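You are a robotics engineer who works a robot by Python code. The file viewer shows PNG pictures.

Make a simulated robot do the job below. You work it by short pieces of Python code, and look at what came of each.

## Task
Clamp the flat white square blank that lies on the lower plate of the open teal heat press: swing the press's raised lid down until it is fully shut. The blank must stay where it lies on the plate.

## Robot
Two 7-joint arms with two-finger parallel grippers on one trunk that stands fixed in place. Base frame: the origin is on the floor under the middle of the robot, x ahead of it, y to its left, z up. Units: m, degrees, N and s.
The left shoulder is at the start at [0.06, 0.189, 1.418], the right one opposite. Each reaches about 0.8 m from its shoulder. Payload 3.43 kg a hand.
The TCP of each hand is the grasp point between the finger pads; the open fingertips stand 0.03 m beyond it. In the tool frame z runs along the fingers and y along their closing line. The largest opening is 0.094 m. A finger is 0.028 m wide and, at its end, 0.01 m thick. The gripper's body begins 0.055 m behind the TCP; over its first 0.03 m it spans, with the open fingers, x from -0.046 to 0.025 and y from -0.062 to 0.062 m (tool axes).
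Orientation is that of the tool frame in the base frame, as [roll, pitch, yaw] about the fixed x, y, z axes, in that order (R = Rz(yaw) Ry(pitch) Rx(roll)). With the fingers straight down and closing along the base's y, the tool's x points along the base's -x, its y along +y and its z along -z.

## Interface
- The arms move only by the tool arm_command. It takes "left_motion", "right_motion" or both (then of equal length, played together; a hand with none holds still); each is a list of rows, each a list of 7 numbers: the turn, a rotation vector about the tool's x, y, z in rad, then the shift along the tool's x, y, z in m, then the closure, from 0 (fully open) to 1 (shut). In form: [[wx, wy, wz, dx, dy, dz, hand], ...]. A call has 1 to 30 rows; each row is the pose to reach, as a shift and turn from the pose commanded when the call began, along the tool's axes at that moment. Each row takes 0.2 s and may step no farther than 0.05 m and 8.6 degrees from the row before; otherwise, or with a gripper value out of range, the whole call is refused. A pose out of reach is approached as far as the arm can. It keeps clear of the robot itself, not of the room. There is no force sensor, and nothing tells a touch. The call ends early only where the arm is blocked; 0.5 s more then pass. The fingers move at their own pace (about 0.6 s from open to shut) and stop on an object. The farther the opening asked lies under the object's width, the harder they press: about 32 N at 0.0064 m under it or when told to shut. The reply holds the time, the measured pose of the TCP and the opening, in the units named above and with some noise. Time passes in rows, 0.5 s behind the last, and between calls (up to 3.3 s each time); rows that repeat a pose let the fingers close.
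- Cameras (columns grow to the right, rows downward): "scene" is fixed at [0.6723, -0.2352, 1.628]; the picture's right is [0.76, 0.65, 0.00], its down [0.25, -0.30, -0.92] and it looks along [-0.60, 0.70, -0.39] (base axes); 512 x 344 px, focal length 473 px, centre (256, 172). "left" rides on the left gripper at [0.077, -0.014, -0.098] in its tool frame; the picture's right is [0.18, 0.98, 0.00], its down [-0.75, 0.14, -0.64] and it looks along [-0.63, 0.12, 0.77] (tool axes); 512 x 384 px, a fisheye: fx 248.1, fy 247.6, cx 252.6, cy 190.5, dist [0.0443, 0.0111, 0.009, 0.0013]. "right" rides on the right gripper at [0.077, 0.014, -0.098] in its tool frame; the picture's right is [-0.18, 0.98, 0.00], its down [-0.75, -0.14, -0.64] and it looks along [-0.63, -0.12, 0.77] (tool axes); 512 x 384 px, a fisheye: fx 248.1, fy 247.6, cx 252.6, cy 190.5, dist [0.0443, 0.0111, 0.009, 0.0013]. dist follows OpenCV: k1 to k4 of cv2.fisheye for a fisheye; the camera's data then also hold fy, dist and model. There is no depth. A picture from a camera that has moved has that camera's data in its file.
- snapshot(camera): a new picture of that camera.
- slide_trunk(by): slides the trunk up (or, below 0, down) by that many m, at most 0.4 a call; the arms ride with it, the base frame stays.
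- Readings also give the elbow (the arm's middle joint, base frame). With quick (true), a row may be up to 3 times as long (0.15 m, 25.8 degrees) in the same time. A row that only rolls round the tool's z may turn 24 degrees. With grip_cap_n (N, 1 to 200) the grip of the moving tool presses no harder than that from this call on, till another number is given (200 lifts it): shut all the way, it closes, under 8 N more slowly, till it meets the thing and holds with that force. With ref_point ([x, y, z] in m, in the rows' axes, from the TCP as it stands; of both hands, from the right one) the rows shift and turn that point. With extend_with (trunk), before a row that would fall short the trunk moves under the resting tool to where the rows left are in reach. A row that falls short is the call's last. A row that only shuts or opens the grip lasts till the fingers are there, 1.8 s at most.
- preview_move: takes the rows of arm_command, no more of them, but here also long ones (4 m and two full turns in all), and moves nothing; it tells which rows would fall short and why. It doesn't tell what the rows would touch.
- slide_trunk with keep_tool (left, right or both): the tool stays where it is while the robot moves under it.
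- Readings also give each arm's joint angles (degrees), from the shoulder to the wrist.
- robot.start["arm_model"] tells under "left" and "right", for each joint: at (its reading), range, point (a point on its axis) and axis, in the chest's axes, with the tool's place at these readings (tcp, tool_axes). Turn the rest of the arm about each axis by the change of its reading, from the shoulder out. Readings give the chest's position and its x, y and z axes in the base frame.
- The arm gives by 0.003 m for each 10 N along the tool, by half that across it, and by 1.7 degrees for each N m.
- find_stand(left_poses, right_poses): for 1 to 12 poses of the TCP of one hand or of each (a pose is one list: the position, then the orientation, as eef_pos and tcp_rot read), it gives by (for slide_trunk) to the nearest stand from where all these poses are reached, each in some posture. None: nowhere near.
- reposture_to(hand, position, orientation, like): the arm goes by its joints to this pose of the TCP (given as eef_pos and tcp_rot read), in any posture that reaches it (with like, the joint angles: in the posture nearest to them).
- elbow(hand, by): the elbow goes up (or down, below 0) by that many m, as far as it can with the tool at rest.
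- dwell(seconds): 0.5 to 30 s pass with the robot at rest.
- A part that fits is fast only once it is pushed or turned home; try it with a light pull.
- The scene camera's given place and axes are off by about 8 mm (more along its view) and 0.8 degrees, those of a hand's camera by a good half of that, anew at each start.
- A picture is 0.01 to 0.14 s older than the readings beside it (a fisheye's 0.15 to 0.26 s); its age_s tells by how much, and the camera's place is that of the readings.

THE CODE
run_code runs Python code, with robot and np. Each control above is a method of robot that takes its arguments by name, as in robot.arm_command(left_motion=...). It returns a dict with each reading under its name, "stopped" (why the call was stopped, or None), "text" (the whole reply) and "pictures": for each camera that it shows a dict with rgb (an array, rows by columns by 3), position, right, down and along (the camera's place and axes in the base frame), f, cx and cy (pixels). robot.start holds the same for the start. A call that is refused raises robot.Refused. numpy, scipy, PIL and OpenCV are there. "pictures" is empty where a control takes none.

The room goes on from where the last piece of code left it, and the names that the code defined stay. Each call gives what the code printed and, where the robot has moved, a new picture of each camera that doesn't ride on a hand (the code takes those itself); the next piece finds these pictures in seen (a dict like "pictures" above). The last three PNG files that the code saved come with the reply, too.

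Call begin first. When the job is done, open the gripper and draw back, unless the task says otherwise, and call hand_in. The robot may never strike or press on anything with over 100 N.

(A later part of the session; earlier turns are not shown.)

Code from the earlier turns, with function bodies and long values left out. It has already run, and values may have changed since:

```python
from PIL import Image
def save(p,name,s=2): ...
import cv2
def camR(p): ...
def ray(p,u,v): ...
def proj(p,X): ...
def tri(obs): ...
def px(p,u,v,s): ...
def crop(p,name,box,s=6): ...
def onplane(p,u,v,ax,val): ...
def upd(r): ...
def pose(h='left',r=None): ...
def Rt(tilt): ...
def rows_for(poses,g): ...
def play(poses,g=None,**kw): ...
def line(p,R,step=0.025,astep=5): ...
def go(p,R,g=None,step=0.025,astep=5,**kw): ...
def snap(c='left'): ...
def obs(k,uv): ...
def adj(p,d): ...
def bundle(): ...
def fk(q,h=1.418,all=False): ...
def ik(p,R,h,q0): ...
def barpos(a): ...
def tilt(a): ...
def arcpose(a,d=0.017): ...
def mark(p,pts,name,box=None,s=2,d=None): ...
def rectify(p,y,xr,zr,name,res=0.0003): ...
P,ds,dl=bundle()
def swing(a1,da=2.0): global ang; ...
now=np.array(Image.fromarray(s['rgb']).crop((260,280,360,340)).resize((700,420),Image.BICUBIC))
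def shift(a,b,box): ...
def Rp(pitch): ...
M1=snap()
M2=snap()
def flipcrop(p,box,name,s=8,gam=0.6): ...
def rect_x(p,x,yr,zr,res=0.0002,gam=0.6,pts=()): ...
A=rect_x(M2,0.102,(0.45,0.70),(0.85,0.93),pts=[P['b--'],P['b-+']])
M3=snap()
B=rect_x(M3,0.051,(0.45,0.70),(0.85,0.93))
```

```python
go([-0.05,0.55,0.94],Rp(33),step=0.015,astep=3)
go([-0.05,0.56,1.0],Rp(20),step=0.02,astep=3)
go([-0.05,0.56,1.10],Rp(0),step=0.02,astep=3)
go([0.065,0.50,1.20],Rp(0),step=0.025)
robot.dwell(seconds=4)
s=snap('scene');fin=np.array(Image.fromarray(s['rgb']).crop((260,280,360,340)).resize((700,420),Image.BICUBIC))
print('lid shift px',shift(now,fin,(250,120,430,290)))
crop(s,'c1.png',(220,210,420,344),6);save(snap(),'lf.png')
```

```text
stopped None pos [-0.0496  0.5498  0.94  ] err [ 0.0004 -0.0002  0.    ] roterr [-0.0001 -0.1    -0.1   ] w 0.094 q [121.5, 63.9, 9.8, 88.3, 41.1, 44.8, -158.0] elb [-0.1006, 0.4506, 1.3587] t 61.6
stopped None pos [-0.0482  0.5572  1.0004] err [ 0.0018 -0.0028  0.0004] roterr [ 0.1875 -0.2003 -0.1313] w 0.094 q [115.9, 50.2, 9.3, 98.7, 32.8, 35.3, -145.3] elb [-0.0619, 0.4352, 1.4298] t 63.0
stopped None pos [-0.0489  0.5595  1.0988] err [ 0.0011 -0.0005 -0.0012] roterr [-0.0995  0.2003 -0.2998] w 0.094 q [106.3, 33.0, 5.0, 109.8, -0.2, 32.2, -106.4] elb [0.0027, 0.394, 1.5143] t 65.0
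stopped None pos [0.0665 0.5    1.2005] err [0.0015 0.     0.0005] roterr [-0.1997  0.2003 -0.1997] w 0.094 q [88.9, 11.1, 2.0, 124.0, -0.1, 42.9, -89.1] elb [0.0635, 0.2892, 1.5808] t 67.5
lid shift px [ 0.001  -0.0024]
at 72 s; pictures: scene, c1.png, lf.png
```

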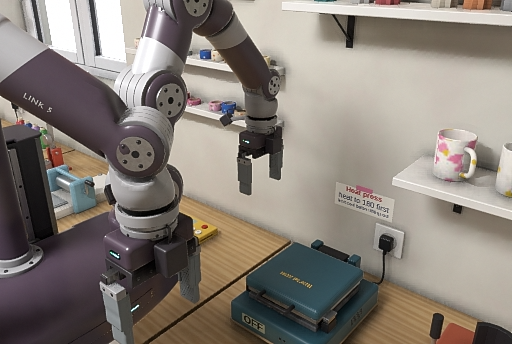

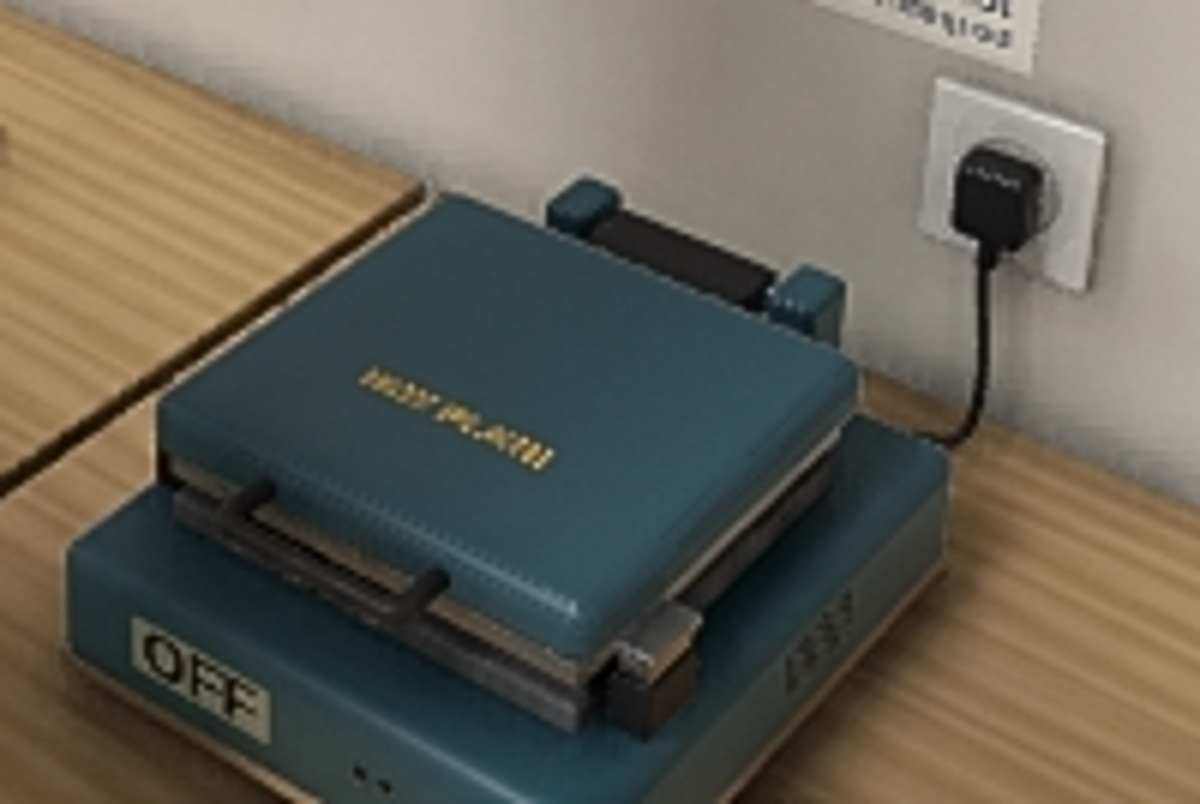

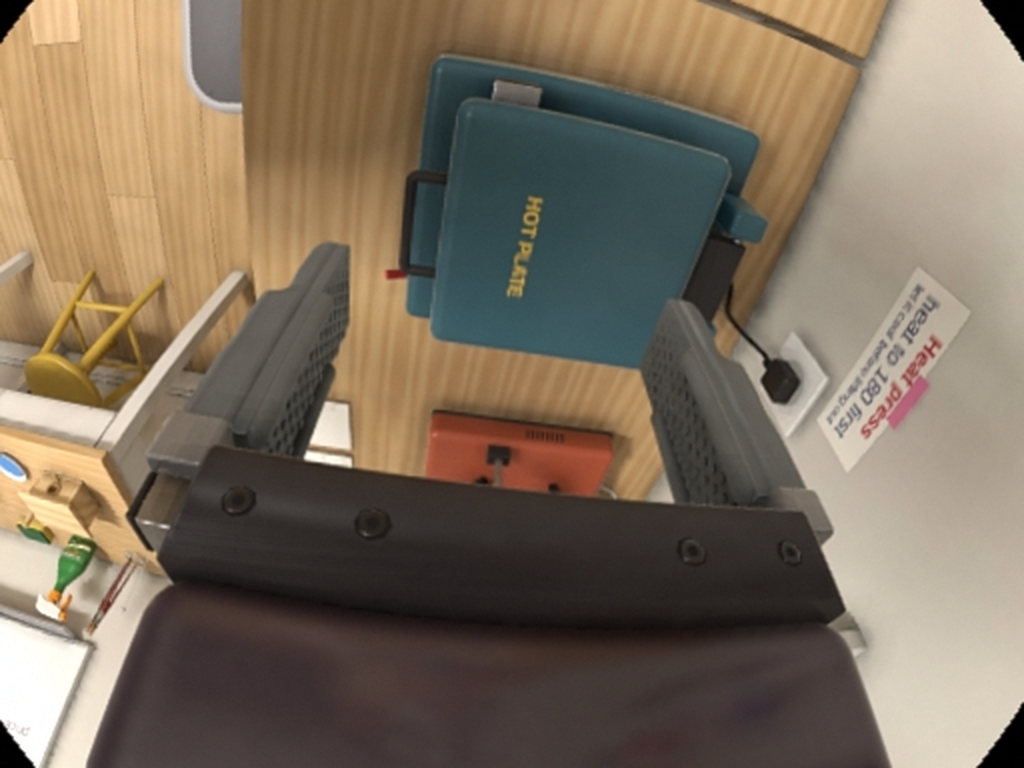

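Request:
hand_in()

```text
Handed in.
```

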